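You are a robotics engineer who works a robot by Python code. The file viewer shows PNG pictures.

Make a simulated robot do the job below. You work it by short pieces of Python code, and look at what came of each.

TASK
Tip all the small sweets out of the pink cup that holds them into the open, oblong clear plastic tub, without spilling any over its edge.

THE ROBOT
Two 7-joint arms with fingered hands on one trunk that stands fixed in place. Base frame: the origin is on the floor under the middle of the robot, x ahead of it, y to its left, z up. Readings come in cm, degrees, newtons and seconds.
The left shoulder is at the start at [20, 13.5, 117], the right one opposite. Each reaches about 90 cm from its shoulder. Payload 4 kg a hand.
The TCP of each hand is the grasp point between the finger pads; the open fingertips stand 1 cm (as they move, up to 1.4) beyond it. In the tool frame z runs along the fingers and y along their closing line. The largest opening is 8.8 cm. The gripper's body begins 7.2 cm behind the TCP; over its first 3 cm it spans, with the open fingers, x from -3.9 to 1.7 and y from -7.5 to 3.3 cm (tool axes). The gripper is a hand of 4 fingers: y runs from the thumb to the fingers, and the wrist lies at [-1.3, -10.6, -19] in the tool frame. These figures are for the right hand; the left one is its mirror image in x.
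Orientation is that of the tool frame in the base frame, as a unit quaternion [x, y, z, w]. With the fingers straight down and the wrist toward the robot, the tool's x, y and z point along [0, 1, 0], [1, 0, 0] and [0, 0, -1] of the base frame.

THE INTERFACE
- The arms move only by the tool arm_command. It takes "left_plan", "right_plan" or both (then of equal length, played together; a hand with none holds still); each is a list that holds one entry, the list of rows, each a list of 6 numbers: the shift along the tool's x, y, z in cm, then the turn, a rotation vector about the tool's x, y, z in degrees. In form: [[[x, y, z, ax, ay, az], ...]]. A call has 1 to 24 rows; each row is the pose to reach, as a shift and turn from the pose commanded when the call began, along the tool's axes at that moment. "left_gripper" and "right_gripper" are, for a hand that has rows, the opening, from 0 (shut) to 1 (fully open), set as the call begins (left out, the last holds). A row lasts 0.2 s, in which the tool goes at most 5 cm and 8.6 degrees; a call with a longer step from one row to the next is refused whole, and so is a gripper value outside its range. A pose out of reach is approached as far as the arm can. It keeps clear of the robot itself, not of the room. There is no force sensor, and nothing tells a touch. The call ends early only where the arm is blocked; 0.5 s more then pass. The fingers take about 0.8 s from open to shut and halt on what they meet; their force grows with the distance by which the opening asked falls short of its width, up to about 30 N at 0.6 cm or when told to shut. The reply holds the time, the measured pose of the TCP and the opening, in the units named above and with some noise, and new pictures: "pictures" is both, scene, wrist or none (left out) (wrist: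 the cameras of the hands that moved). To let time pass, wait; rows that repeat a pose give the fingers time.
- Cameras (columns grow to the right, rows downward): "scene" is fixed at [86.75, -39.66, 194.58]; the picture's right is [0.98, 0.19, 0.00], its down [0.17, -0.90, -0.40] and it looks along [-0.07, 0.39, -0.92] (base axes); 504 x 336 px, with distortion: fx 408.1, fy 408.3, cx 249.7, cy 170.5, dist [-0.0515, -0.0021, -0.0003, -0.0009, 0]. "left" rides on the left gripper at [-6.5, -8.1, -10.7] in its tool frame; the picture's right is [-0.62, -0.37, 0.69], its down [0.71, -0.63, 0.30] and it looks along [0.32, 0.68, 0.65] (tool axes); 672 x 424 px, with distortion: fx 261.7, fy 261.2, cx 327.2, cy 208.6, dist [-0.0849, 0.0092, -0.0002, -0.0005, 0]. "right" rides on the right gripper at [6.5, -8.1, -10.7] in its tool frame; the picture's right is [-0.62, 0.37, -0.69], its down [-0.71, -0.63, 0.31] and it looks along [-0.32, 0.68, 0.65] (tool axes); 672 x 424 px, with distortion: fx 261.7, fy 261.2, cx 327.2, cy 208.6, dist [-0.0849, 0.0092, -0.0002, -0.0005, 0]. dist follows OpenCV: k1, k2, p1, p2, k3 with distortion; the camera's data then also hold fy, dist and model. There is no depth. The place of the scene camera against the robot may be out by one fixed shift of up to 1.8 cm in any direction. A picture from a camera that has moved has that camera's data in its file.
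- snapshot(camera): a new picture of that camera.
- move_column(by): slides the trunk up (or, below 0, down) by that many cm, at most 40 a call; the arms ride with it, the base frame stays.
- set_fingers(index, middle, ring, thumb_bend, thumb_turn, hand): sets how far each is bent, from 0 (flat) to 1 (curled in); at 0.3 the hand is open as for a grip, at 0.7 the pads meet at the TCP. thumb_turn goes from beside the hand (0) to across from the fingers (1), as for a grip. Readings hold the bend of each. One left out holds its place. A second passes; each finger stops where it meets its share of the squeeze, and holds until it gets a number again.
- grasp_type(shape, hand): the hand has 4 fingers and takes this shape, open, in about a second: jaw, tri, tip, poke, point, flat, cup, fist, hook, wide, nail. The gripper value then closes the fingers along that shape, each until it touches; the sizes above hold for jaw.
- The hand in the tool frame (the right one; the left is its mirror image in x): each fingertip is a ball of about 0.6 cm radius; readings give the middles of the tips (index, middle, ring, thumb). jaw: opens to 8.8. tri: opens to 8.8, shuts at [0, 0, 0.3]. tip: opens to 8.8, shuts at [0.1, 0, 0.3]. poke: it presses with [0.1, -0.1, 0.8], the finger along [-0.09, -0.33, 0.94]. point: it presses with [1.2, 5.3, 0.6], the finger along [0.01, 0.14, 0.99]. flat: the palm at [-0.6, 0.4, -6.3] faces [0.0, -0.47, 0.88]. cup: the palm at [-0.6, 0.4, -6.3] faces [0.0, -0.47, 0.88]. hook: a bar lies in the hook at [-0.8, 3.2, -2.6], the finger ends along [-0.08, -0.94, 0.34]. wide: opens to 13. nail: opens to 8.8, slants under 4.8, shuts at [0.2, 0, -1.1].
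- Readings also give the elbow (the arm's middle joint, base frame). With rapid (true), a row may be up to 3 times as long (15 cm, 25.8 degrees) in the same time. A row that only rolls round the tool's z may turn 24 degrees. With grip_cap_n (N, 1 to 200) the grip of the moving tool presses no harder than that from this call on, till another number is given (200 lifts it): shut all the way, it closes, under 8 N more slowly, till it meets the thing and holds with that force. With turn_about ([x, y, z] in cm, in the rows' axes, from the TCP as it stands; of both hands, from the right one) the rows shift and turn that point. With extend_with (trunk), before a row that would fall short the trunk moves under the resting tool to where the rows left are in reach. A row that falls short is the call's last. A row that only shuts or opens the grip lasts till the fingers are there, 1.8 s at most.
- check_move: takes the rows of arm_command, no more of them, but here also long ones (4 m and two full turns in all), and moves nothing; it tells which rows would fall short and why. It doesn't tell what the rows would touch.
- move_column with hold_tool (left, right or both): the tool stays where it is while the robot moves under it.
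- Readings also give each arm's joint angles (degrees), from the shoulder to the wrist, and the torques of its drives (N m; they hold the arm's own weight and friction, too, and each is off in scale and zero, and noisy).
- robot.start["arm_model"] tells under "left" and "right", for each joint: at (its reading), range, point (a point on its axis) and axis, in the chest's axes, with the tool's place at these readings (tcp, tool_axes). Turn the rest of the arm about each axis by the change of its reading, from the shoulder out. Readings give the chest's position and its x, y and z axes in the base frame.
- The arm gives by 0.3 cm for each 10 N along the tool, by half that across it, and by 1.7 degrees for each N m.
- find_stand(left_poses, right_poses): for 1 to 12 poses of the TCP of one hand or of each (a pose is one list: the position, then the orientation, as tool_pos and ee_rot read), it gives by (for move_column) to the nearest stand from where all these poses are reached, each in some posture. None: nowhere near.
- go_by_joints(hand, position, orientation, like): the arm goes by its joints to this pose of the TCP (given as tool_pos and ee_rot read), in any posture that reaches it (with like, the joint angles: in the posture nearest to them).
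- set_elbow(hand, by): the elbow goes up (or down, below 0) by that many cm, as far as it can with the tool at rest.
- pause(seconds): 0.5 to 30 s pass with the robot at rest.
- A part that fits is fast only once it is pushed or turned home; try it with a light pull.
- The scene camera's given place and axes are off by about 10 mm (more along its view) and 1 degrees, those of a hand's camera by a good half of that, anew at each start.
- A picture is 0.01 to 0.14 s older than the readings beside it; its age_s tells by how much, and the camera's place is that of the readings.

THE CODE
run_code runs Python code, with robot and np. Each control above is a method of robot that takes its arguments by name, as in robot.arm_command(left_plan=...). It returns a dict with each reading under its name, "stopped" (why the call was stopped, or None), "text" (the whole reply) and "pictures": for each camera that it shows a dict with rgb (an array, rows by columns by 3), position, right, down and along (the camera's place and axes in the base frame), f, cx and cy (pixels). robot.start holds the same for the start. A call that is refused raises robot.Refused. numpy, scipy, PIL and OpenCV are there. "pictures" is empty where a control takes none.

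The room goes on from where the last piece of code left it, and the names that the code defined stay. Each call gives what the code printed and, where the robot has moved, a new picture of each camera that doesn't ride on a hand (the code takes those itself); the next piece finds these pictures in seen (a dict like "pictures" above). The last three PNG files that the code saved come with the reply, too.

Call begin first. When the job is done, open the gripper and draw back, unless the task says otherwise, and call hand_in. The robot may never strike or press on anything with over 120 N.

Request:
begin()

```text
The code runs in /workdir/runs/start0.
time: 0.0
left_tool_pos: [51.3, 10.54, 128.36]
left_ee_rot: [0.707, 0.707, 0.0, 0.0]
left_gripper_width: 8.76
left_shape: jaw
left_bend: [0.3, 0.3, 0.3, 0.3, 0.97]
left_fingertips: [[-0.42, 4.89, 0.13], [0.95, 4.99, 0.3], [2.27, 5.03, -0.04], [0.03, -5.06, 0.04]]
left_joint angles: [3.1, -24.2, 5.1, 127.8, 1.2, 39.3, 1.6]
left_joint torques: [-0.53, -1.78, -0.31, -7.01, 0.09, -0.49, 0.04]
left_elbow: [8.43, 12.67, 151.64]
right_tool_pos: [43.91, -35.73, 131.85]
right_ee_rot: [0.707, 0.707, 0.0, 0.0]
right_gripper_width: 8.76
right_shape: jaw
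right_bend: [0.3, 0.3, 0.3, 0.3, 0.97]
right_fingertips: [[0.55, 4.83, 0.19], [-0.85, 5.0, 0.33], [-2.29, 4.96, 0.01], [-0.02, -5.03, 0.09]]
right_joint angles: [32.4, -15.6, -21.6, 114.5, 27.6, 60.0, -64.1]
right_joint torques: [0.26, -2.95, 0.18, -6.07, 0.4, -0.22, 0.02]
right_elbow: [13.74, -10.95, 152.67]
trunk travel left (down, up): [-62.5, 14.5]
chest position: [20.13, 0.0, 116.91]
chest axes: [[1.0, -0.0002, -0.0008], [0.0002, 1.0, 0.0001], [0.0008, -0.0001, 1.0]]
at 0 s; pictures: scene
```

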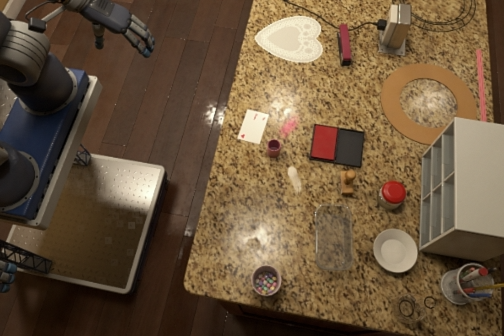

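```python
from PIL import Image
import cv2
print(robot.start.keys())
print(robot.start['arm_model'])
p=robot.start['pictures']['scene']
print({k:v for k,v in p.items() if k!='rgb'})
im=Image.fromarray(p['rgb'])
im.resize((1512,1008),Image.LANCZOS).save('s.png')
for c in ['right','left']:
    r=robot.snapshot(camera=c)
    q=r['pictures'][c]
    print({k:v for k,v in q.items() if k!='rgb'})
    Image.fromarray(q['rgb']).resize((1344,848),Image.LANCZOS).save(c+'.png')
```

```text
dict_keys(['stopped', 'text', 'time', 'left_tool_pos', 'left_ee_rot', 'left_gripper_width', 'left_shape', 'left_bend', 'left_fingertips', 'left_joint angles', 'left_joint torques', 'left_elbow', 'right_tool_pos', 'right_ee_rot', 'right_gripper_width', 'right_shape', 'right_bend', 'right_fingertips', 'right_joint angles', 'right_joint torques', 'right_elbow', 'trunk travel left (down, up)', 'chest position', 'chest axes', 'pictures', 'arm_model'])
{'left': {'at': [3.09, -24.17, 5.13, 127.83, 1.15, 39.27, 1.62], 'range': [[-124.0, 124.0], [-84.0, 118.0], [-147.0, 147.0], [2.0, 147.0], [-164.0, 164.0], [-115.0, 115.0], [-172.0, 172.0]], 'point': [[-0.09, 13.51, -14.96], [-0.1, 13.51, 0.04], [-4.53, 13.28, 9.9], [-11.48, 12.57, 34.42], [-0.68, 12.23, 35.6], [20.43, 11.83, 30.45], [24.65, 11.83, 24.87]], 'axis': [[-0.0008, 0.0001, 1.0], [-0.0539, 0.9985, -0.0002], [0.4095, 0.022, -0.912], [0.0277, 0.9989, 0.0365], [-0.9714, 0.0183, 0.2366], [0.023, 0.9996, 0.0169], [-0.6025, 0.0003, 0.7981]], 'slides': [False, False, False, False, False, False, False], 'tcp': [31.04, 10.57, 11.48], 'tool_axes': [[0.0004, 1.0, -0.0001], [1.0, -0.0004, 0.0009], [0.0009, -0.0001, -1.0]]}, 'right': {'at': [32.45, -15.63, -21.6, 114.5, 27.56, 60.05, -64.13], 'range': [[-124.0, 124.0], [-84.0, 118.0], [-147.0, 147.0], [2.0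, 147.0], [-164.0, 164.0], [-115.0, 115.0], [-172.0, 172.0]], 'point': [[-0.09, -13.49, -14.95], [-0.1, -13.49, 0.05], [-2.57, -11.92, 10.46], [-6.26, -11.2, 35.68], [-0.01, -19.9, 37.56], [13.08, -36.85, 33.84], [17.3, -36.85, 28.26]], 'axis': [[0.0008, -0.0001, -1.0], [0.5365, 0.8439, 0.0004], [-0.2281, 0.1446, 0.9628], [0.7979, 0.5945, 0.0998], [0.6023, -0.7798, -0.1708], [0.7183, 0.4361, 0.542], [0.6024, -0.0001, -0.7982]], 'slides': [False, False, False, False, False, False, False], 'tcp': [23.69, -35.59, 14.87], 'tool_axes': [[0.0002, 1.0, 0.0], [1.0, -0.0002, 0.0007], [0.0007, 0.0, -1.0]]}}
{'position': array([ 86.75, -39.66, 194.58]), 'right': array([0.9819, 0.1893, 0.    ]), 'down': array([ 0.1739, -0.9016, -0.3962]), 'along': array([-0.075 ,  0.389 , -0.9182]), 'f': 408.1, 'cx': 249.7, 'cy': 170.5, 'fy': 408.3, 'dist': array([-0.0515, -0.0021, -0.0003, -0.0009,  0.    ]), 'model': 'radial', 'age_s': 0.103}
{'position': array([ 35.81, -29.24, 142.5 ]), 'right': array([ 0.3685, -0.6217,  0.6911]), 'down': array([-0.6303, -0.7136, -0.3059]), 'along': array([ 0.6834, -0.3228, -0.6548]), 'f': 261.7, 'cx': 327.2, 'cy': 208.6, 'fy': 261.2, 'dist': array([-0.0849,  0.0092, -0.0002, -0.0005,  0.    ]), 'model': 'radial', 'age_s': 0.087}
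{'position': array([ 43.14,   4.2 , 139.05]), 'right': array([-0.3694, -0.6203, -0.692 ]), 'down': array([-0.6299,  0.7146, -0.3044]), 'along': array([ 0.6833,  0.3235, -0.6546]), 'f': 261.7, 'cx': 327.2, 'cy': 208.6, 'fy': 261.2, 'dist': array([-0.0849,  0.0092, -0.0002, -0.0005,  0.    ]), 'model': 'radial', 'age_s': 0.069}
at 0 s; pictures: s.png, right.png, left.png
```

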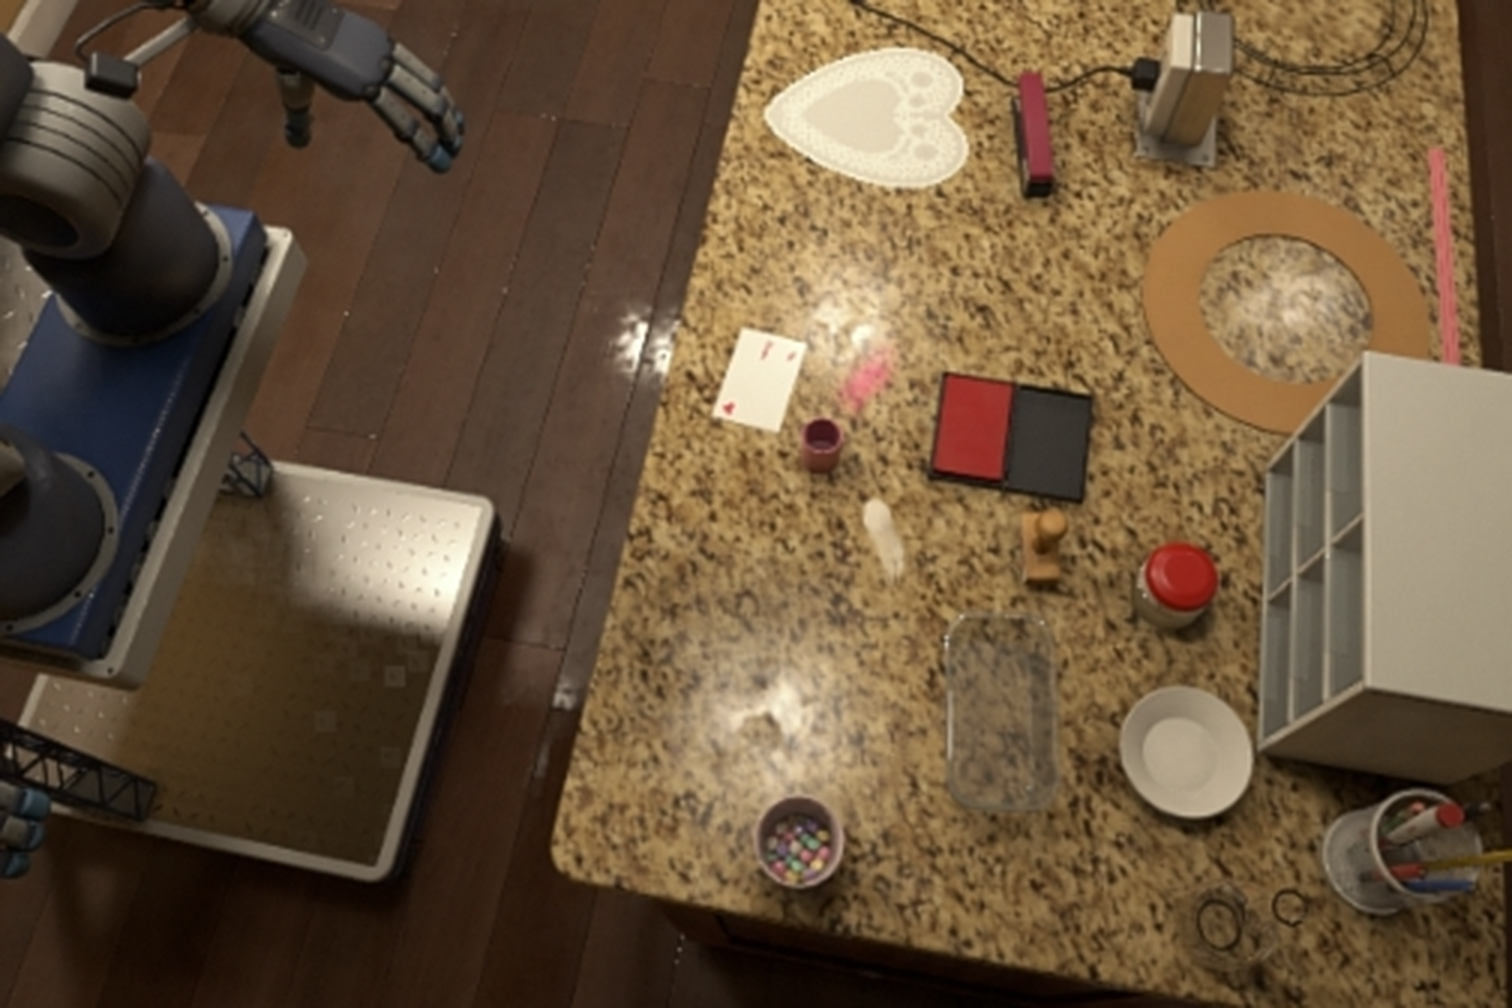

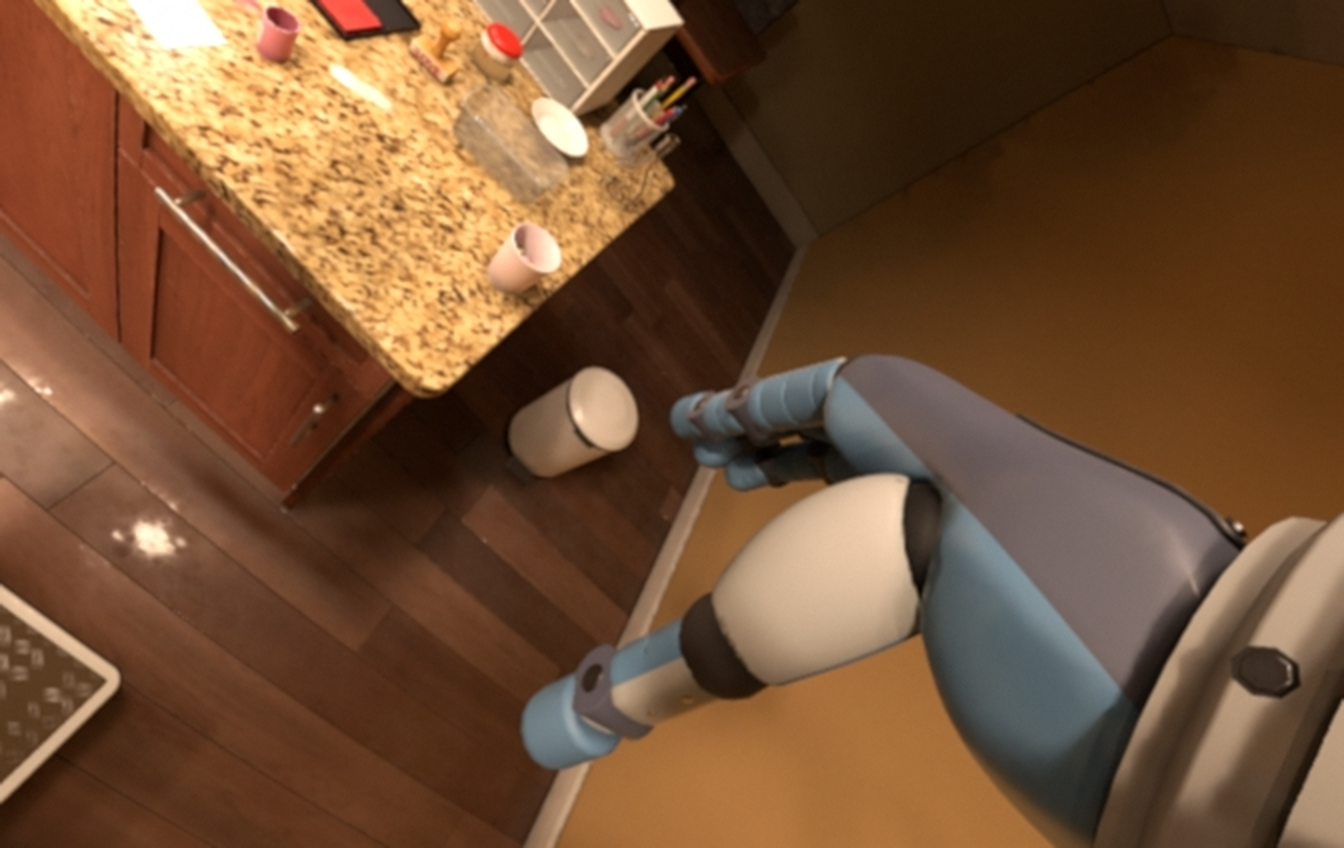

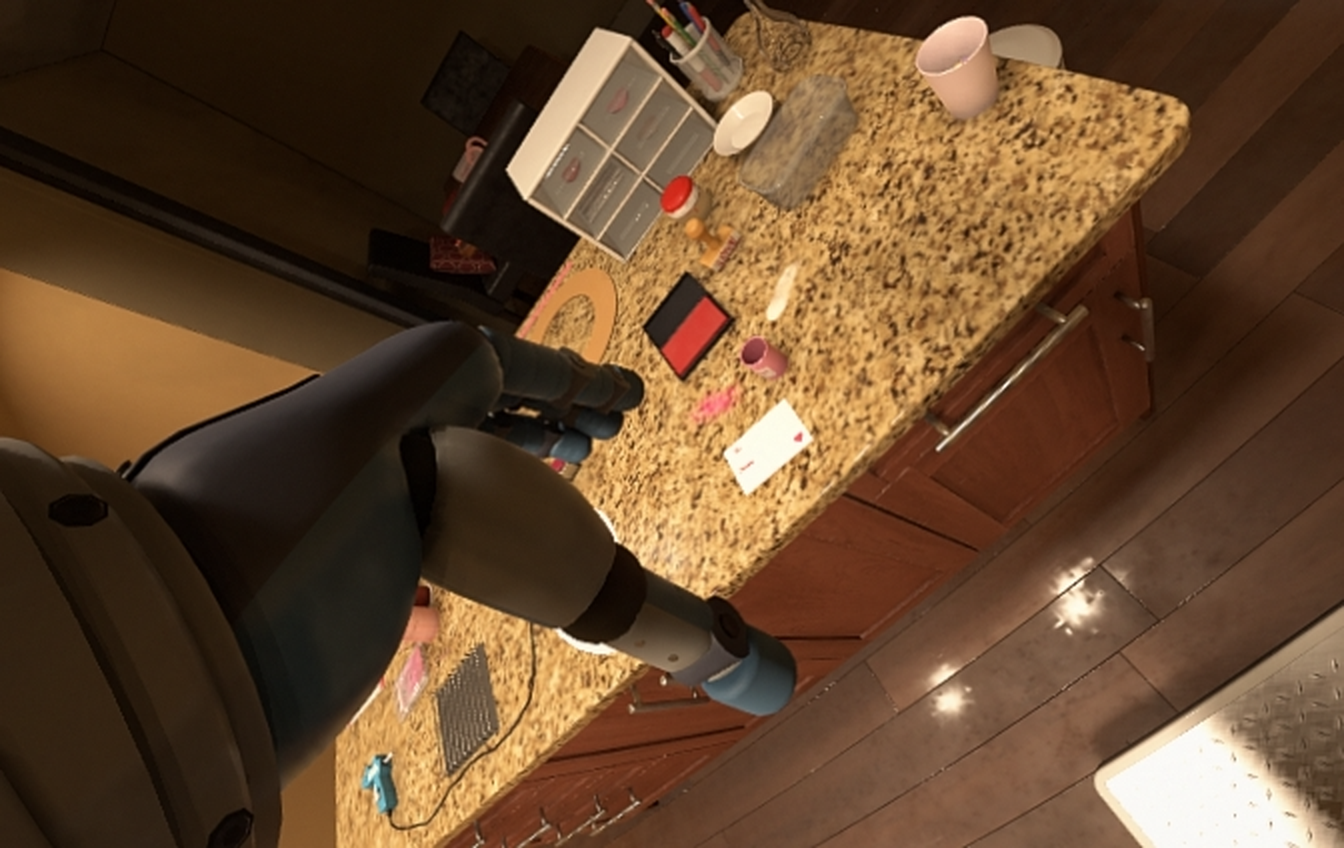

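```python
from scipy.spatial.transform import Rotation as R
from scipy.optimize import least_squares
P0={'scene':robot.start['pictures']['scene']}
for c in ['right','left']:
    P0[c]=robot.snapshot(camera=c)['pictures'][c]
def Kmat(p): return np.array([[p['f'],0,p['cx']],[0,p['fy'],p['cy']],[0,0,1.]])
def ray(p,uv):
    n=cv2.undistortPointsIter(np.array([[uv]],float),Kmat(p),np.array(p['dist'],float),None,None,(cv2.TERM_CRITERIA_COUNT|cv2.TERM_CRITERIA_EPS,100,1e-9))[0,0]
    d=n[0]*p['right']+n[1]*p['down']+p['along']
    return np.array(p['position'],float),d/np.linalg.norm(d)
def proj(p,X):
    X=np.atleast_2d(X)-p['position']
    c=np.c_[X@p['right'],X@p['down'],X@p['along']]
    return cv2.projectPoints(c,np.zeros(3),np.zeros(3),Kmat(p),np.array(p['dist'],float))[0][:,0]
def tri(obs):
    A=np.zeros((3,3));b=np.zeros(3);rs=[ray(p,uv) for p,uv in obs]
    for o,d in rs:
        M=np.eye(3)-np.outer(d,d);A+=M;b+=M@o
    X=np.linalg.solve(A,b)
    return X.round(2),[round(float(np.linalg.norm(np.cross(X-o,d))),2) for o,d in rs]
def onz(p,uv,z):
    o,d=ray(p,uv);return (o+d*(z-o[2])/d[2]).round(2)
def S(u,v,k): return ((u+.5)/k-.5,(v+.5)/k-.5)
s,r_,l=P0['scene'],P0['right'],P0['left']
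print('cup rim',tri([(s,S(798,842,3)),(r_,S(537,248,2)),(l,S(953,45,2))]))
print('small cup rim',tri([(s,S(821,436,3)),(r_,S(281,19,2)),(l,S(756,353,2))]))
print('red lid',tri([(s,S(1181,575,3)),(r_,S(504,40,2)),(l,S(677,194,2))]))
print('card corner',tri([(s,S(779,431,3)),(r_,S(225,43,2)),(l,S(785,399,2))]))
print('card corner2',tri([(s,S(712,416,3)),(r_,S(166,49,2)),(l,S(813,439,2))]))
print('corner',tri([(s,S(558,868,3)),(r_,S(425,390,2)),(l,S(1185,100,2))]))
print('bowl',tri([(s,S(1186,751,3)),(r_,S(560,127,2)),(l,S(744,123,2))]))
def crop(p,box,k,name):
    im=Image.fromarray(p['rgb']).crop(box);im=im.resize((im.width*k,im.height*k),Image.BICUBIC);im.save(name)
crop(s,(230,180,400,320),7,'a.png')
crop(l,(340,0,540,130),6,'b.png')
crop(r_,(200,20,350,160),7,'c.png')
```

```text
cup rim (array([ 87.9 , -25.4 ,  97.62]), [0.24, 0.9, 0.91])
small cup rim (array([83.66, 10.96, 94.36]), [0.53, 0.68, 0.39])
red lid (array([116.75,   3.01,  95.  ]), [0.75, 1.23, 0.78])
card corner (array([79.44, 12.87, 89.91]), [0.63, 0.77, 0.51])
card corner2 (array([72.94, 13.26, 90.13]), [0.54, 0.71, 0.48])
corner (array([ 68.47, -29.92,  90.13]), [0.19, 1.82, 1.68])
bowl (array([118.95, -11.44,  91.86]), [0.61, 1.22, 0.91])
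at 0 s; pictures: a.png, b.png, c.png
```

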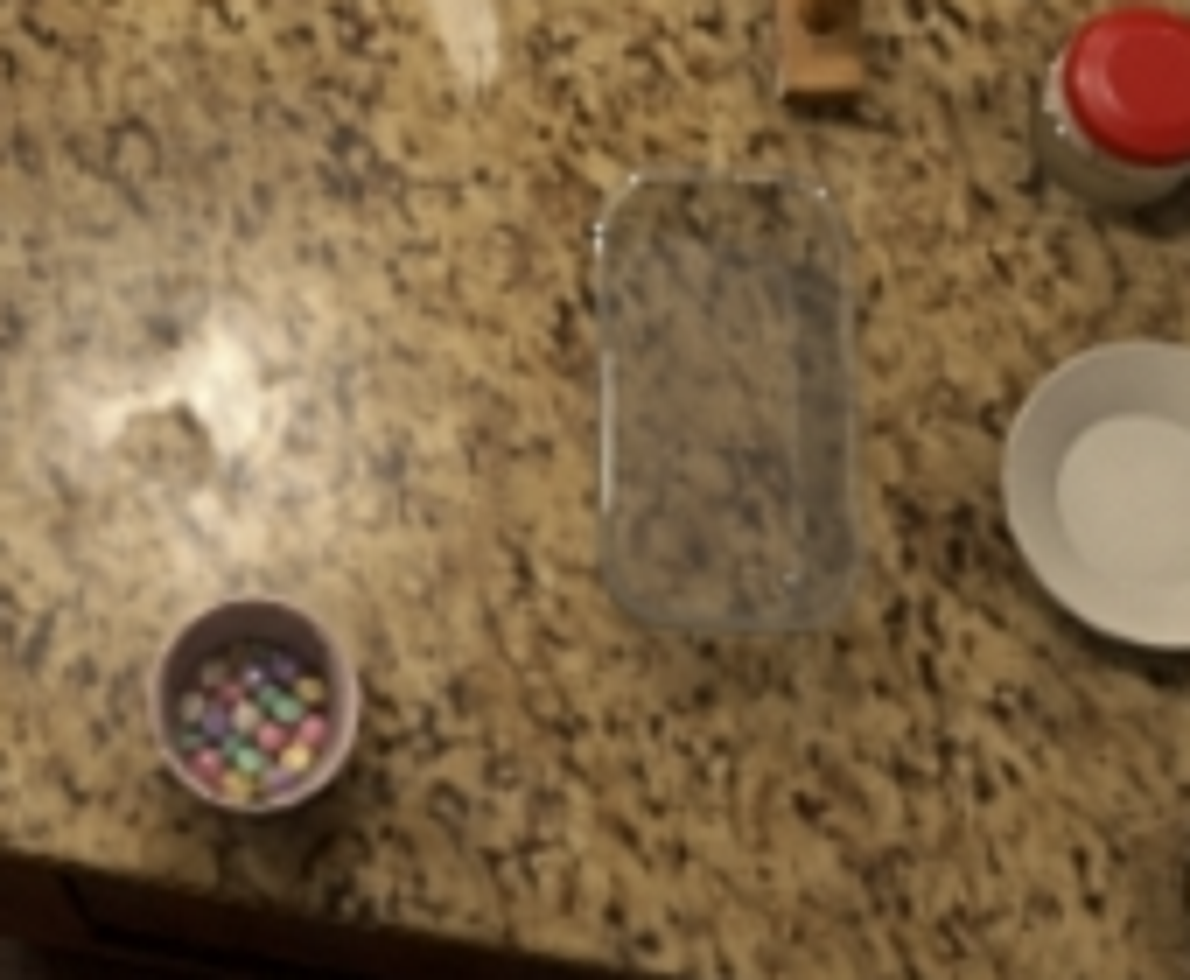

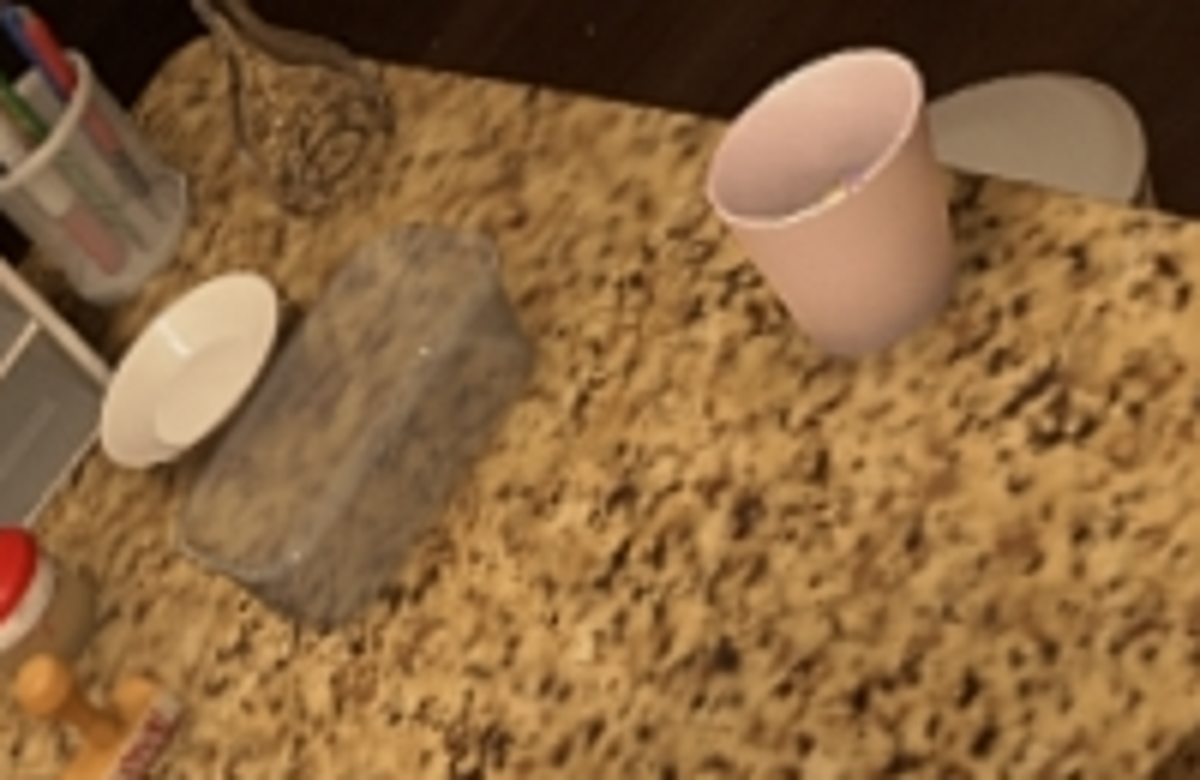

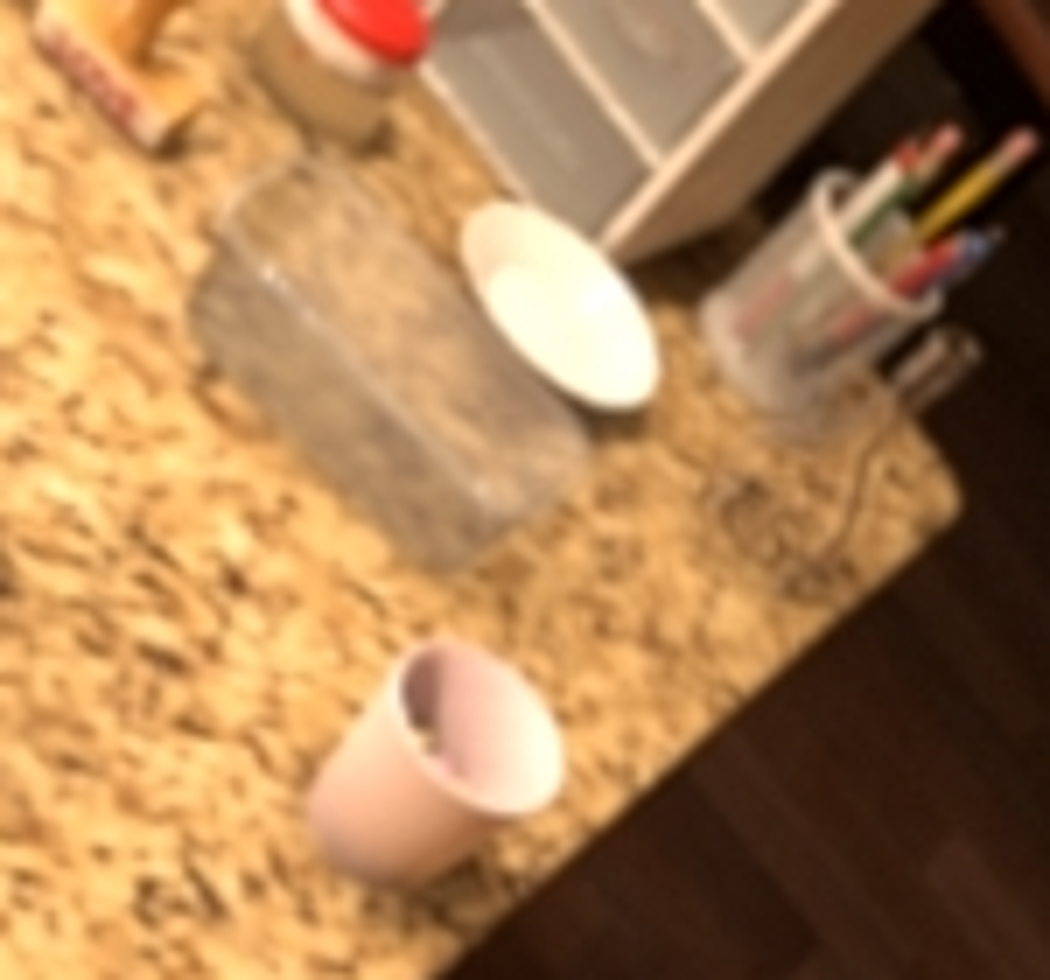

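```python
AM=robot.start['arm_model']['right']
def fk(q,chest=(20.13,0,116.91)):
    Rm=np.eye(3);t=np.zeros(3);pts=[]
    for i in range(7):
        a=np.array(AM['axis'][i]);a=a/np.linalg.norm(a);p=np.array(AM['point'][i])
        pts.append(Rm@p+t)
        Ri=R.from_rotvec(a*np.radians(q[i]-AM['at'][i])).as_matrix()
        t=t+Rm@(p-Ri@p);Rm=Rm@Ri
    return Rm@np.array(AM['tcp'])+t+chest, Rm@np.array(AM['tool_axes']).T, np.array(pts)+chest
print(fk(AM['at']))
def side(yaw,pitch=0,tilt=0):
    # yaw: direction of the flange axis; pitch: nose-down about the lateral axis; tilt about horizontal forward axis toward left
    a=np.array([0,.6,.8]);l=np.array([0,-.8,.6]);u=np.array([1.,0,0])
    M=np.array([a,l,u])  # maps tool-> (fwd,left,up)
    return R.from_euler('z',yaw,degrees=True)*R.from_euler('x',-tilt,degrees=True)*R.from_euler('y',pitch,degrees=True)*R.from_matrix(M)
print(side(0).as_matrix().round(2))
for uv in [(600,400),(858,400),(730,175),(730,632)]:
    u,v=S(*uv,7);print(onz(s,(u+230,v+180),95.5))
for uv in [(150,705),(360,705),(255,595),(255,812)]:
    u,v=S(*uv,7);print(onz(s,(u+230,v+180),98))
for yaw in [0,-10,10]:
  poses=[list([88,-25.4,95])+list(side(yaw).as_quat())]+[[104,-15,103]+list(side(yaw,0,t).as_quat()) for t in (0,60,90,130)]
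  print(yaw,robot.find_stand(right_poses=[[float(x) for x in p] for p in poses])['text'])
```

```text
(array([ 43.82, -35.59, 131.78]), array([[ 2.e-04,  1.e+00,  7.e-04],
       [ 1.e+00, -2.e-04,  0.e+00],
       [ 0.e+00,  7.e-04, -1.e+00]]), array([[ 20.04, -13.49, 101.96],
       [ 20.03, -13.49, 116.96],
       [ 17.56, -11.92, 127.37],
       [ 13.87, -11.2 , 152.59],
       [ 20.12, -19.9 , 154.47],
       [ 33.21, -36.85, 150.75],
       [ 37.43, -36.85, 145.17]]))
[[ 0.   0.6  0.8]
 [ 0.  -0.8  0.6]
 [ 1.   0.   0. ]]
[ 98.01 -12.15  95.5 ]
[107.03 -10.45  95.5 ]
[101.61  -2.93  95.5 ]
[103.47 -19.4   95.5 ]
[ 84.41 -25.89  98.  ]
[ 91.24 -24.58  98.  ]
[ 87.19 -21.66  98.  ]
[ 88.43 -28.62  98.  ]
0 by: -10.0
-10 by: -10.0
10 by: -10.0
at 0 s; pictures: scene
```

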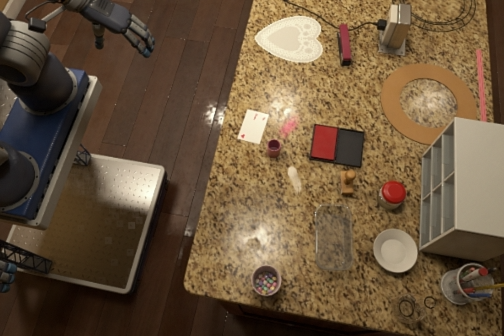

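```python
RG=np.array(AM['range'])
def ik(pos,rot,q0,chest,w=0.002):
    q0=np.array(q0,float)
    def f(q):
        p,Rm,_=fk(q,chest)
        return np.r_[p-pos,20*(R.from_matrix(Rm)*rot.inv()).as_rotvec(),w*(q-q0)]
    o=least_squares(f,np.clip(q0,RG[:,0]+3.1,RG[:,1]-3.1),bounds=(RG[:,0]+3,RG[:,1]-3))
    return o.x,np.linalg.norm(o.fun[:6])
np.set_printoptions(suppress=True,precision=2,linewidth=160)
ch=np.array([20.13,0,106.9])
q=AM['at']
for name,pos,rot in [('view',[70,-28,112],side(5,20)),('pre',[77,-31,96],side(5,5)),('grasp',[88,-25.4,95],side(5,5)),('lift',[88,-25.4,105],side(5,5)),('over',[102,-17,103],side(5,5))]+[('t%d'%t,[103,-16,103],side(5,5,t)) for t in (30,60,90,110,130)]:
    q,e=ik(np.array(pos),rot,q,ch)
    print(name,q.round(0),round(e,2),'elbow',fk(q,ch)[2][3],'wrist',fk(q,ch)[2][5])
```

```text
view [ 21.  15. -14. 127. 122.  46. -54.] 0.0 elbow [ 31.57 -18.81 140.88] wrist [ 49.66 -32.7  118.18]
pre [ 25.  52.  -8. 114. 143.  77. -76.] 0.0 elbow [ 47.46 -26.94 126.43] wrist [ 55.77 -35.78  96.62]
grasp [ 17.  58.  -4.  96. 153.  63. -76.] 0.0 elbow [ 51.12 -23.15 122.85] wrist [ 66.77 -30.18  95.62]
lift [ 17.  45.  -4. 100. 149.  55. -70.] 0.0 elbow [ 47.01 -21.9  129.63] wrist [ 66.77 -30.18 105.62]
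over [  7.  63.  -2.  65. 158.  35. -71.] 0.0 elbow [ 53.51 -17.58 120.19] wrist [ 80.77 -21.78 103.62]
t30 [   6.   63.   -1.   62.  161.   31. -104.] 0.34 elbow [ 53.58 -17.09 120.15] wrist [ 81.82 -20.49 105.11]
t60 [   7.   62.    2.   61.  161.   31. -136.] 1.13 elbow [ 53.33 -17.54 120.65] wrist [ 81.95 -20.18 106.18]
t90 [   8.   62.    6.   62.  161.   33. -169.] 1.77 elbow [ 53.2  -17.98 120.81] wrist [ 81.91 -19.46 106.35]
t110 [  -3.   62.  -17.   62.  161.   36. -169.] 2.35 elbow [ 53.52 -12.77 120.75] wrist [ 81.99 -18.87 107.05]
t130 [ -13.   66.  -38.   61.  161.   37. -169.] 3.1 elbow [ 53.72  -7.94 119.07] wrist [ 82.13 -18.05 107.86]
at 0 s; pictures: none, as the robot has not moved
```

```python
q=[21,15,-14,127,-58,-46,126]
for name,pos,rot in [('view',[70,-28,112],side(5,20)),('pre',[77,-31,96],side(5,5)),('grasp',[88,-25.4,95],side(5,5)),('lift',[88,-25.4,105],side(5,5)),('over',[102,-17,103],side(5,5))]+[('t%d'%t,[103,-16,103],side(5,5,t)) for t in (30,60,90,110,130)]:
    q,e=ik(np.array(pos),rot,q,ch)
    print(name,q.round(0),round(e,2),'elbow',fk(q,ch)[2][3],'wrist',fk(q,ch)[2][5])
r=robot.move_column(by=-10)
print(r['text'])
```

```text
view [ 21.  15. -14. 127. -58. -46. 126.] 0.0 elbow [ 31.57 -18.81 140.88] wrist [ 49.66 -32.71 118.18]
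pre [ 25.  52.  -8. 114. -37. -77. 104.] 0.0 elbow [ 47.46 -26.95 126.42] wrist [ 55.77 -35.79  96.62]
grasp [ 17.  58.  -4.  96. -27. -63. 104.] 0.0 elbow [ 51.12 -23.16 122.84] wrist [ 66.77 -30.19  95.62]
lift [ 17.  45.  -4. 100. -31. -55. 110.] 0.0 elbow [ 47.   -21.91 129.62] wrist [ 66.77 -30.19 105.62]
over [  7.  63.  -2.  65. -22. -35. 109.] 0.0 elbow [ 53.51 -17.59 120.19] wrist [ 80.77 -21.79 103.62]
t30 [ -2.  64. -16.  62. -16. -34.  87.] 0.0 elbow [ 53.91 -13.47 119.79] wrist [ 81.71 -20.09 105.  ]
t60 [-10.  65. -31.  63. -10. -35.  66.] 0.0 elbow [ 53.87  -9.51 119.26] wrist [ 81.59 -18.8  105.84]
t90 [-18.  69. -46.  64.  -3. -37.  45.] 0.0 elbow [ 53.79  -5.58 117.45] wrist [ 81.46 -17.27 105.92]
t110 [-22.  73. -55.  65.   1. -39.  31.] 0.0 elbow [ 53.71  -3.24 115.5 ] wrist [ 81.38 -16.31 105.53]
t130 [-25.  78. -64.  65.   5. -40.  18.] 0.0 elbow [ 53.62  -1.33 113.01] wrist [ 81.31 -15.54 104.84]
time: 1.8
left_tool_pos: [51.22, 10.61, 118.42]
left_ee_rot: [0.707, 0.707, -0.001, -0.001]
left_gripper_width: 8.76
left_shape: jaw
left_bend: [0.3, 0.3, 0.3, 0.3, 0.97]
left_fingertips: [[-0.42, 4.89, 0.13], [0.95, 4.99, 0.3], [2.27, 5.03, -0.04], [0.03, -5.06, 0.04]]
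left_joint angles: [3.1, -24.2, 5.2, 127.6, 1.1, 39.5, 1.7]
left_joint torques: [-0.65, -1.21, -0.31, -6.87, 0.08, -0.59, 0.03]
left_elbow: [8.31, 12.63, 141.37]
right_tool_pos: [43.8, -35.79, 121.78]
right_ee_rot: [0.707, 0.707, 0.0, 0.0]
right_gripper_width: 8.76
right_shape: jaw
right_bend: [0.3, 0.3, 0.3, 0.3, 0.97]
right_fingertips: [[0.55, 4.83, 0.19], [-0.85, 5.0, 0.33], [-2.29, 4.96, 0.01], [-0.02, -5.03, 0.09]]
right_joint angles: [32.7, -15.5, -21.4, 114.3, 27.6, 60.2, -64.1]
right_joint torques: [-0.05, -2.62, -0.12, -5.84, 0.5, -0.33, -0.04]
right_elbow: [14.1, -11.04, 142.44]
trunk travel left (down, up): [-52.5, 24.5]
chest position: [20.05, -0.13, 107.01]
chest axes: [[1.0, 0.0, -0.0008], [0.0, 1.0, 0.0001], [0.0008, -0.0001, 1.0]]
at 2 s; pictures: scene
```

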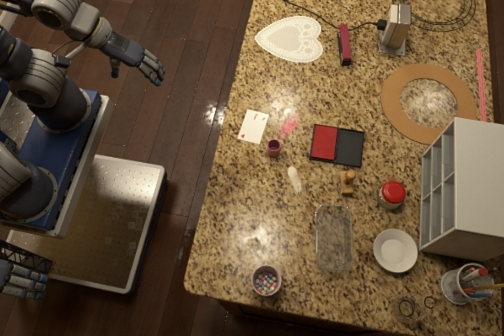

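```python
def fl(x): return [float(v) for v in x]
def brief(r):
    print('stopped',r['stopped'],'t',r['time'],'pos',r['right_tool_pos'],'rot',r['right_ee_rot'],'w',r['right_gripper_width'],'q',r['right_joint angles'],'chest',r['chest position'])
def snap(c='right',name=None,k=2):
    p=robot.snapshot(camera=c)['pictures'][c]
    if name: 
        im=Image.fromarray(p['rgb']);im.resize((im.width*k,im.height*k),Image.BICUBIC).save(name)
    return p
CP=np.array([70,-28,115.]);CR=side(5,20)
r=robot.go_by_joints(hand='right',position=fl(CP),orientation=fl(CR.as_quat()),like=[21,15,-14,127,-58,-46,126])
brief(r)
V1=snap('right','a.png')
```

```text
stopped None t 6.9 pos [70.02, -28.02, 115.06] rot [0.77, 0.213, 0.532, -0.281] w 8.8 q [22.9, 10.9, -10.9, 125.3, -62.7, -41.9, 132.3] chest [20.15, 0.03, 106.97]
at 7 s; pictures: scene, a.png
```

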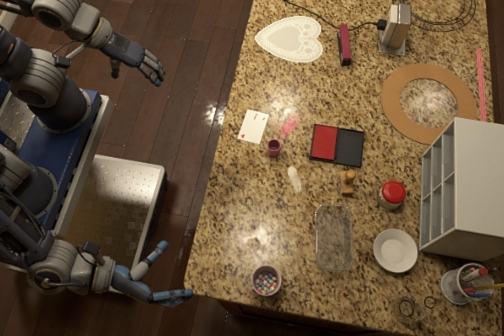

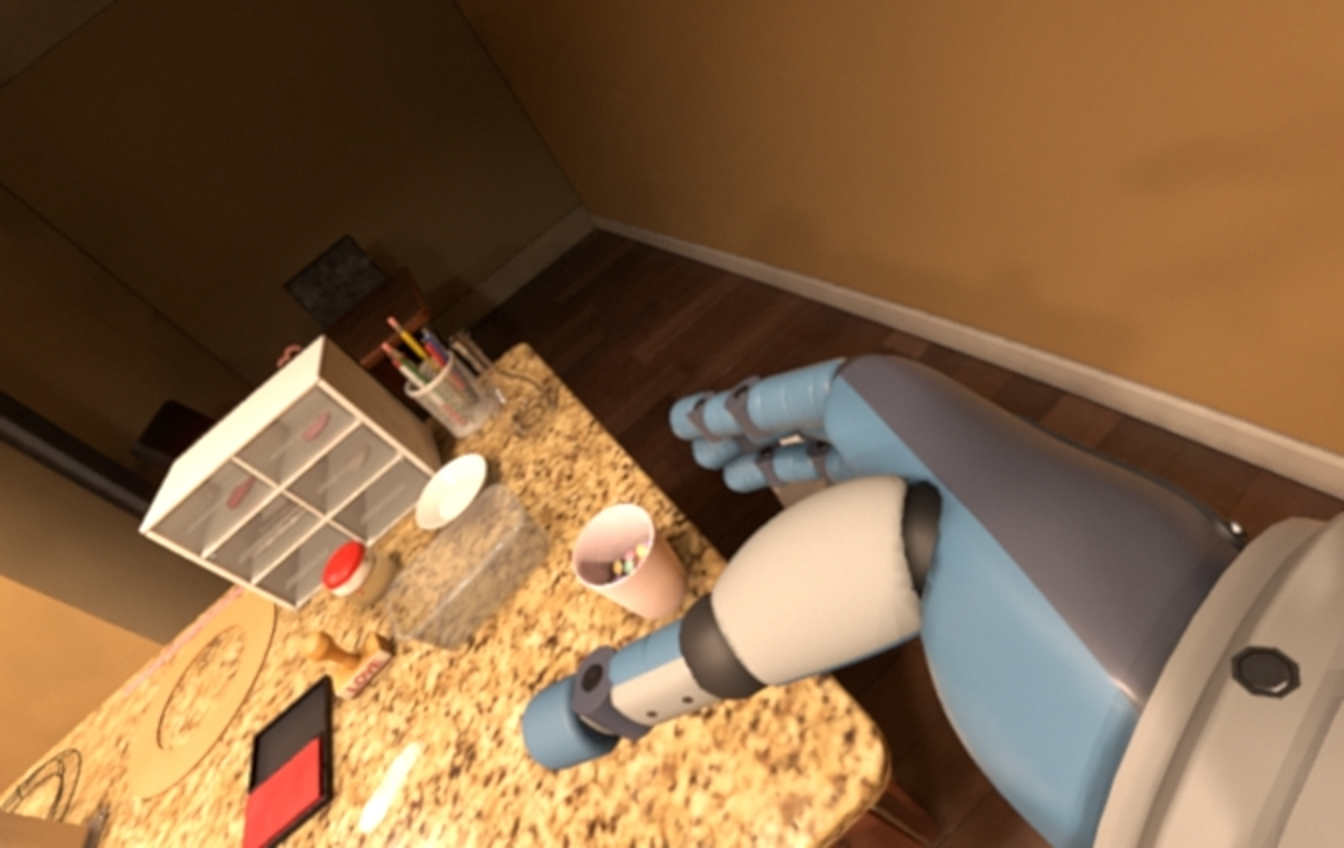

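```python
from scipy.spatial.transform import Slerp
def rows_for(path):
    out=[]
    for p,rot in path:
        out.append(fl(np.r_[CR.inv().apply(np.array(p)-CP),np.degrees((CR.inv()*rot).as_rotvec())]))
    return out
def play(path,**kw):
    global CP,CR
    r=None
    for i in range(0,len(path),24):
        seg=path[i:i+24]
        r=robot.arm_command(right_plan=[rows_for(seg)],**kw)
        CP=np.array(seg[-1][0],float);CR=seg[-1][1]
        e=np.linalg.norm(np.array(r['right_tool_pos'])-CP);ea=np.degrees((R.from_quat(r['right_ee_rot'])*CR.inv()).magnitude())
        if r['stopped'] or e>0.6 or ea>2:
            print('!!',r['stopped'],round(e,2),round(ea,2))
            if r['stopped']:
                print(r['text']);CP=np.array(r['right_tool_pos']);CR=R.from_quat(r['right_ee_rot']);raise RuntimeError('stopped')
    return r
def line(p,rot=None,dp=2.5,da=5,ease=True):
    rot=CR if rot is None else rot;p=np.array(p,float)
    f=1.5 if ease else 1
    n=max(1,int(np.ceil(max(np.linalg.norm(p-CP)*f/dp,np.degrees((rot*CR.inv()).magnitude())*f/da))))
    sl=Slerp([0,1],R.concatenate([CR,rot]));out=[]
    for i in range(1,n+1):
        t=i/n
        if ease:t=t*t*(3-2*t)
        out.append((CP+(p-CP)*t,sl(min(t,1.))))
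    return out
def go(p,rot=None,dp=3,da=6,**kw):
    r=play(line(p,rot,dp,da),**kw);brief(r);return r
go([84,-25,109],side(5,25));robot.pause(seconds=0.5)
V2=snap('right','a.png')
go([98,-13,108],side(5,28));robot.pause(seconds=0.5)
V3=snap('right','b.png')
go([92,-25,110],side(35,25));robot.pause(seconds=0.5)
V4=snap('right','c.png')
```

```text
stopped None t 8.8 pos [83.98, -25.19, 109.05] rot [0.792, 0.202, 0.499, -0.289] w 8.8 q [16.3, 30.0, -5.1, 103.6, -56.6, -29.4, 134.2] chest [20.17, 0.02, 106.96]
stopped None t 11.9 pos [98.06, -13.05, 108.25] rot [0.806, 0.198, 0.476, -0.291] w 8.8 q [16.3, 48.5, 22.1, 71.3, -72.3, 2.6, 144.9] chest [20.12, 0.1, 106.94]
stopped None t 14.4 pos [92.01, -24.88, 109.87] rot [0.711, 0.402, 0.409, -0.408] w 8.8 q [50.8, 82.4, 97.1, 56.9, -49.8, 44.2, 48.4] chest [20.11, 0.07, 106.95]
at 15 s; pictures: scene, a.png, b.png, c.png
```

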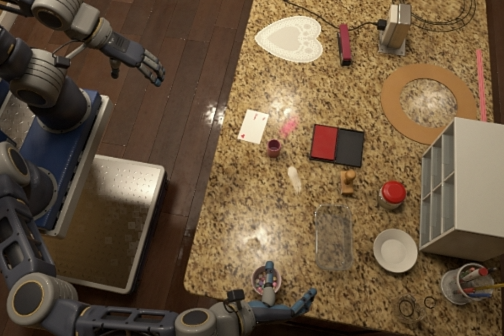

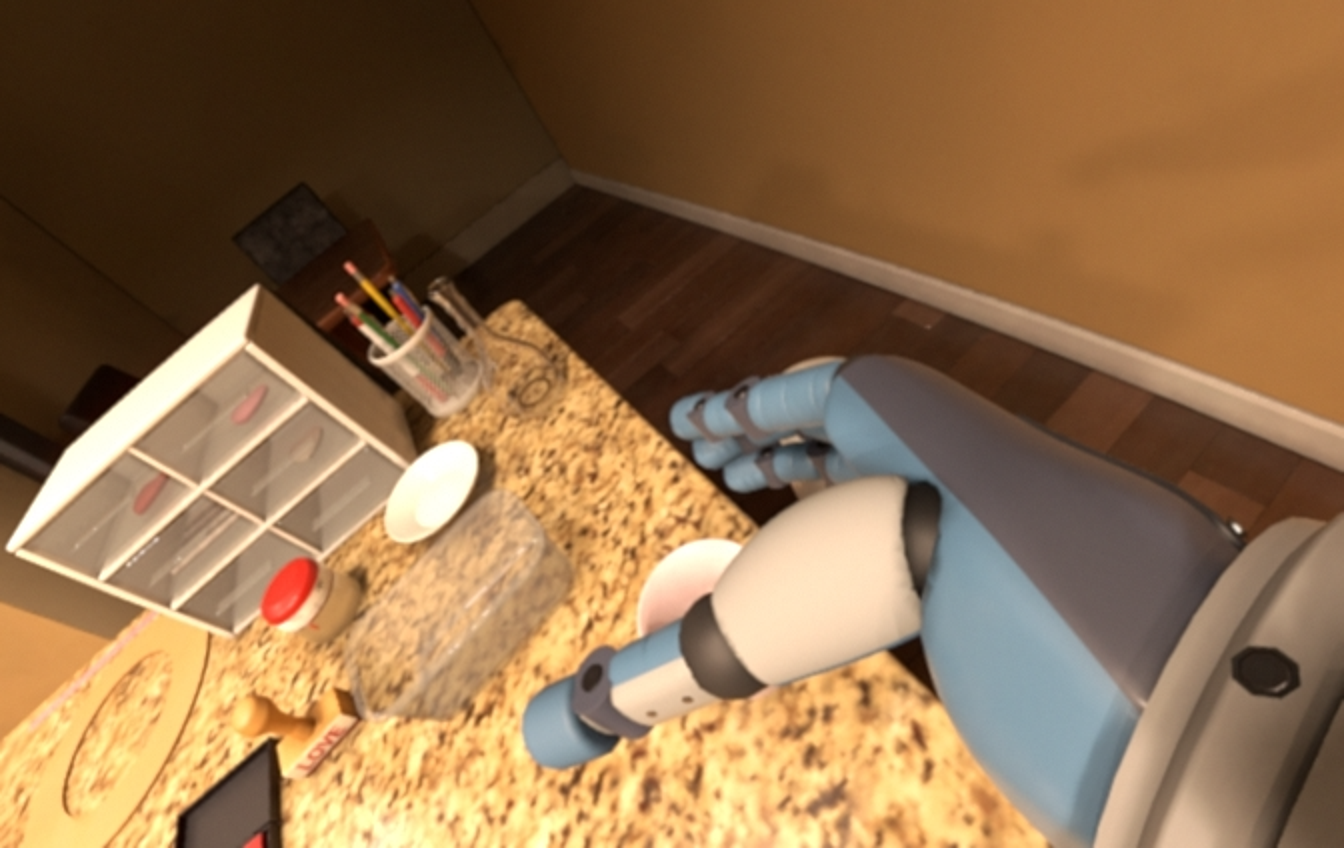

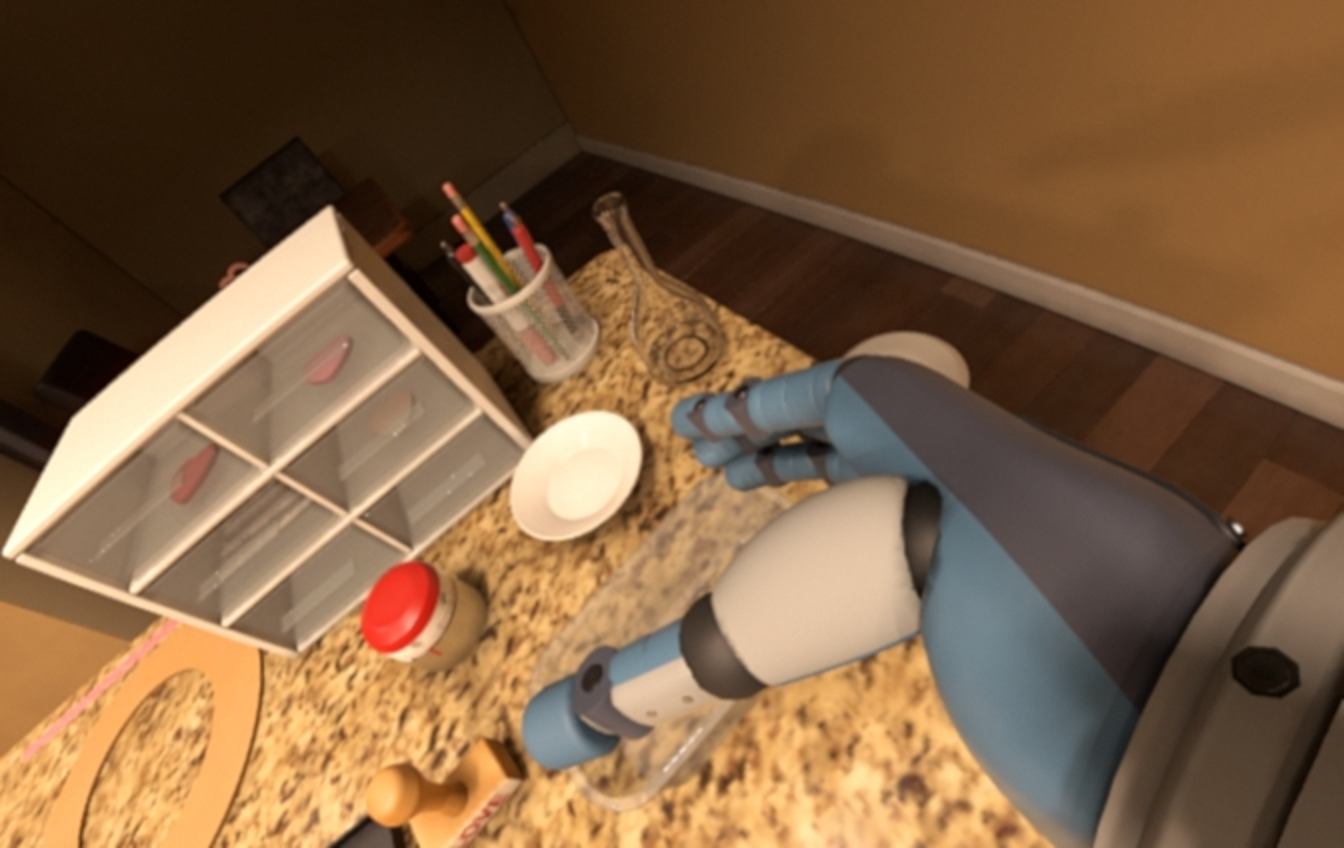

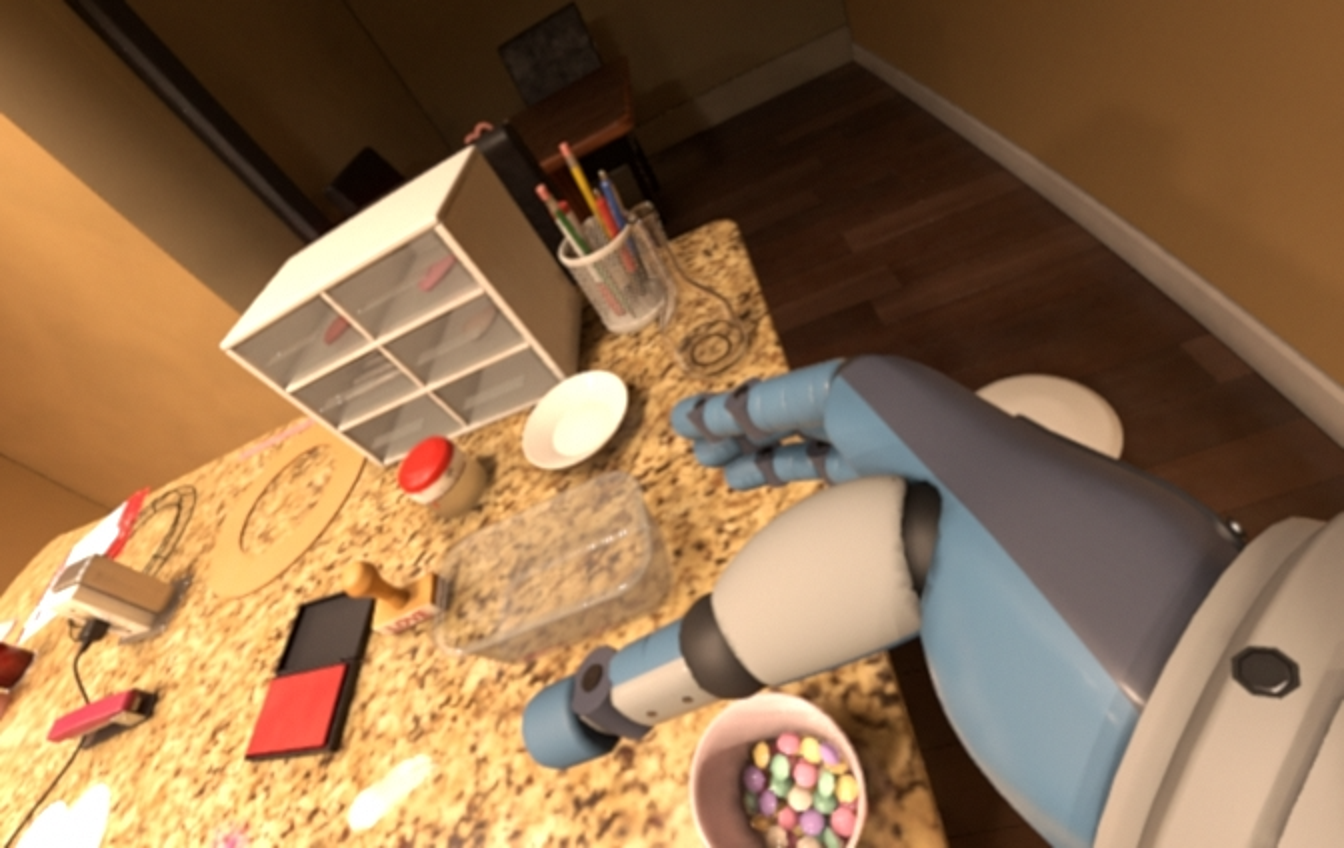

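```python
def ortho(p,z=90,x0=65,x1=135,y0=-35,y1=35,res=0.1):
    xs=np.arange(x0,x1,res);ys=np.arange(y1,y0,-res)
    X,Y=np.meshgrid(xs,ys);Pw=np.c_[X.ravel(),Y.ravel(),np.full(X.size,z)]
    D=Pw-p['position'];c=np.c_[D@p['right'],D@p['down'],D@p['along']]
    x=c[:,0]/c[:,2];y=c[:,1]/c[:,2];r2=x*x+y*y;k=p['dist']
    f=1+k[0]*r2+k[1]*r2*r2
    u=(x*f+2*k[2]*x*y+k[3]*(r2+2*x*x))*p['f']+p['cx'];v=(y*f+k[2]*(r2+2*y*y)+2*k[3]*x*y)*p['fy']+p['cy']
    bad=(c[:,2]<1)|(r2>4);u[bad]=-10;v[bad]=-10
    return cv2.remap(p['rgb'],u.reshape(X.shape).astype('f4'),v.reshape(X.shape).astype('f4'),cv2.INTER_CUBIC)
views=[s,l,r_,V1,V2,V3,V4]
O=[ortho(p) for p in views]
Image.fromarray(np.vstack([np.hstack([O[0],O[3],O[4]]),np.hstack([O[5],O[6],O[1]])])).save('a.png')
def hp(im):
    g=cv2.cvtColor(im,cv2.COLOR_RGB2GRAY).astype('f4');return cv2.GaussianBlur(g,(0,0),2)-cv2.GaussianBlur(g,(0,0),8)
def match(i,j,z=90):
    A,B=hp(O[i]),hp(O[j]);out=[];h=28;sr=40
    for cy in range(h+sr,700-h-sr+1,22):
        for cx in range(h+sr,700-h-sr+1,22):
            T=A[cy-h:cy+h,cx-h:cx+h];pa=O[i][cy-h:cy+h,cx-h:cx+h].astype(float)
            gr=(pa[...,0]>pa[...,2]*1.25)&(pa[...,1]>pa[...,2]*1.1)&(pa[...,0]>60)&(pa[...,0]<pa[...,1]*1.6)
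            if gr.mean()<0.85 or T.std()<4: continue
            m=cv2.matchTemplate(B[cy-h-sr:cy+h+sr,cx-h-sr:cx+h+sr],T,cv2.TM_CCOEFF_NORMED)
            _,mx,_,(px,py)=cv2.minMaxLoc(m)
            if mx<0.7 or px in(0,2*sr) or py in(0,2*sr):continue
            dx=.5*(m[py,px-1]-m[py,px+1])/(m[py,px-1]-2*mx+m[py,px+1]);dy=.5*(m[py-1,px]-m[py+1,px])/(m[py-1,px]-2*mx+m[py+1,px])
            Xa=np.array([65+cx*.1,35-cy*.1,z]);Xb=Xa+np.array([px+dx-sr,-(py+dy-sr),0])*.1
            out.append((i,j,Xa,Xb))
    return out
MM=[]
for i in range(7):
    for j in range(i+1,7):
        m=match(i,j);MM+=m
        if m:print(i,j,len(m),np.median([b-a for _,_,a,b in m],0))
```

```text
0 1 356 [ 1.2 -0.5  0. ]
0 2 279 [-0.87 -1.2   0.  ]
0 3 244 [-1.49  1.11  0.  ]
0 4 250 [-1.78  0.94  0.  ]
0 5 180 [-1.85  0.26  0.  ]
0 6 238 [-2.16  0.08  0.  ]
1 2 336 [-2.28 -0.67  0.  ]
1 3 257 [-2.69  1.58  0.  ]
1 4 220 [-2.94  1.41  0.  ]
1 5 139 [-2.68  0.9   0.  ]
1 6 184 [-3.33  0.5   0.  ]
2 3 242 [-0.06  2.64  0.  ]
2 4 182 [-0.01  2.4   0.  ]
2 5 94 [0.12 2.29 0.  ]
2 6 120 [-0.51  1.75  0.  ]
3 4 255 [-0.13 -0.2   0.  ]
3 5 144 [-0.12 -0.56  0.  ]
3 6 187 [-0.66 -0.93  0.  ]
4 5 110 [ 0.03 -0.45  0.  ]
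4 6 172 [-0.57 -0.7   0.  ]
5 6 115 [-0.68 -0.36  0.  ]
at 15 s; pictures: none, as the robot has not moved
```

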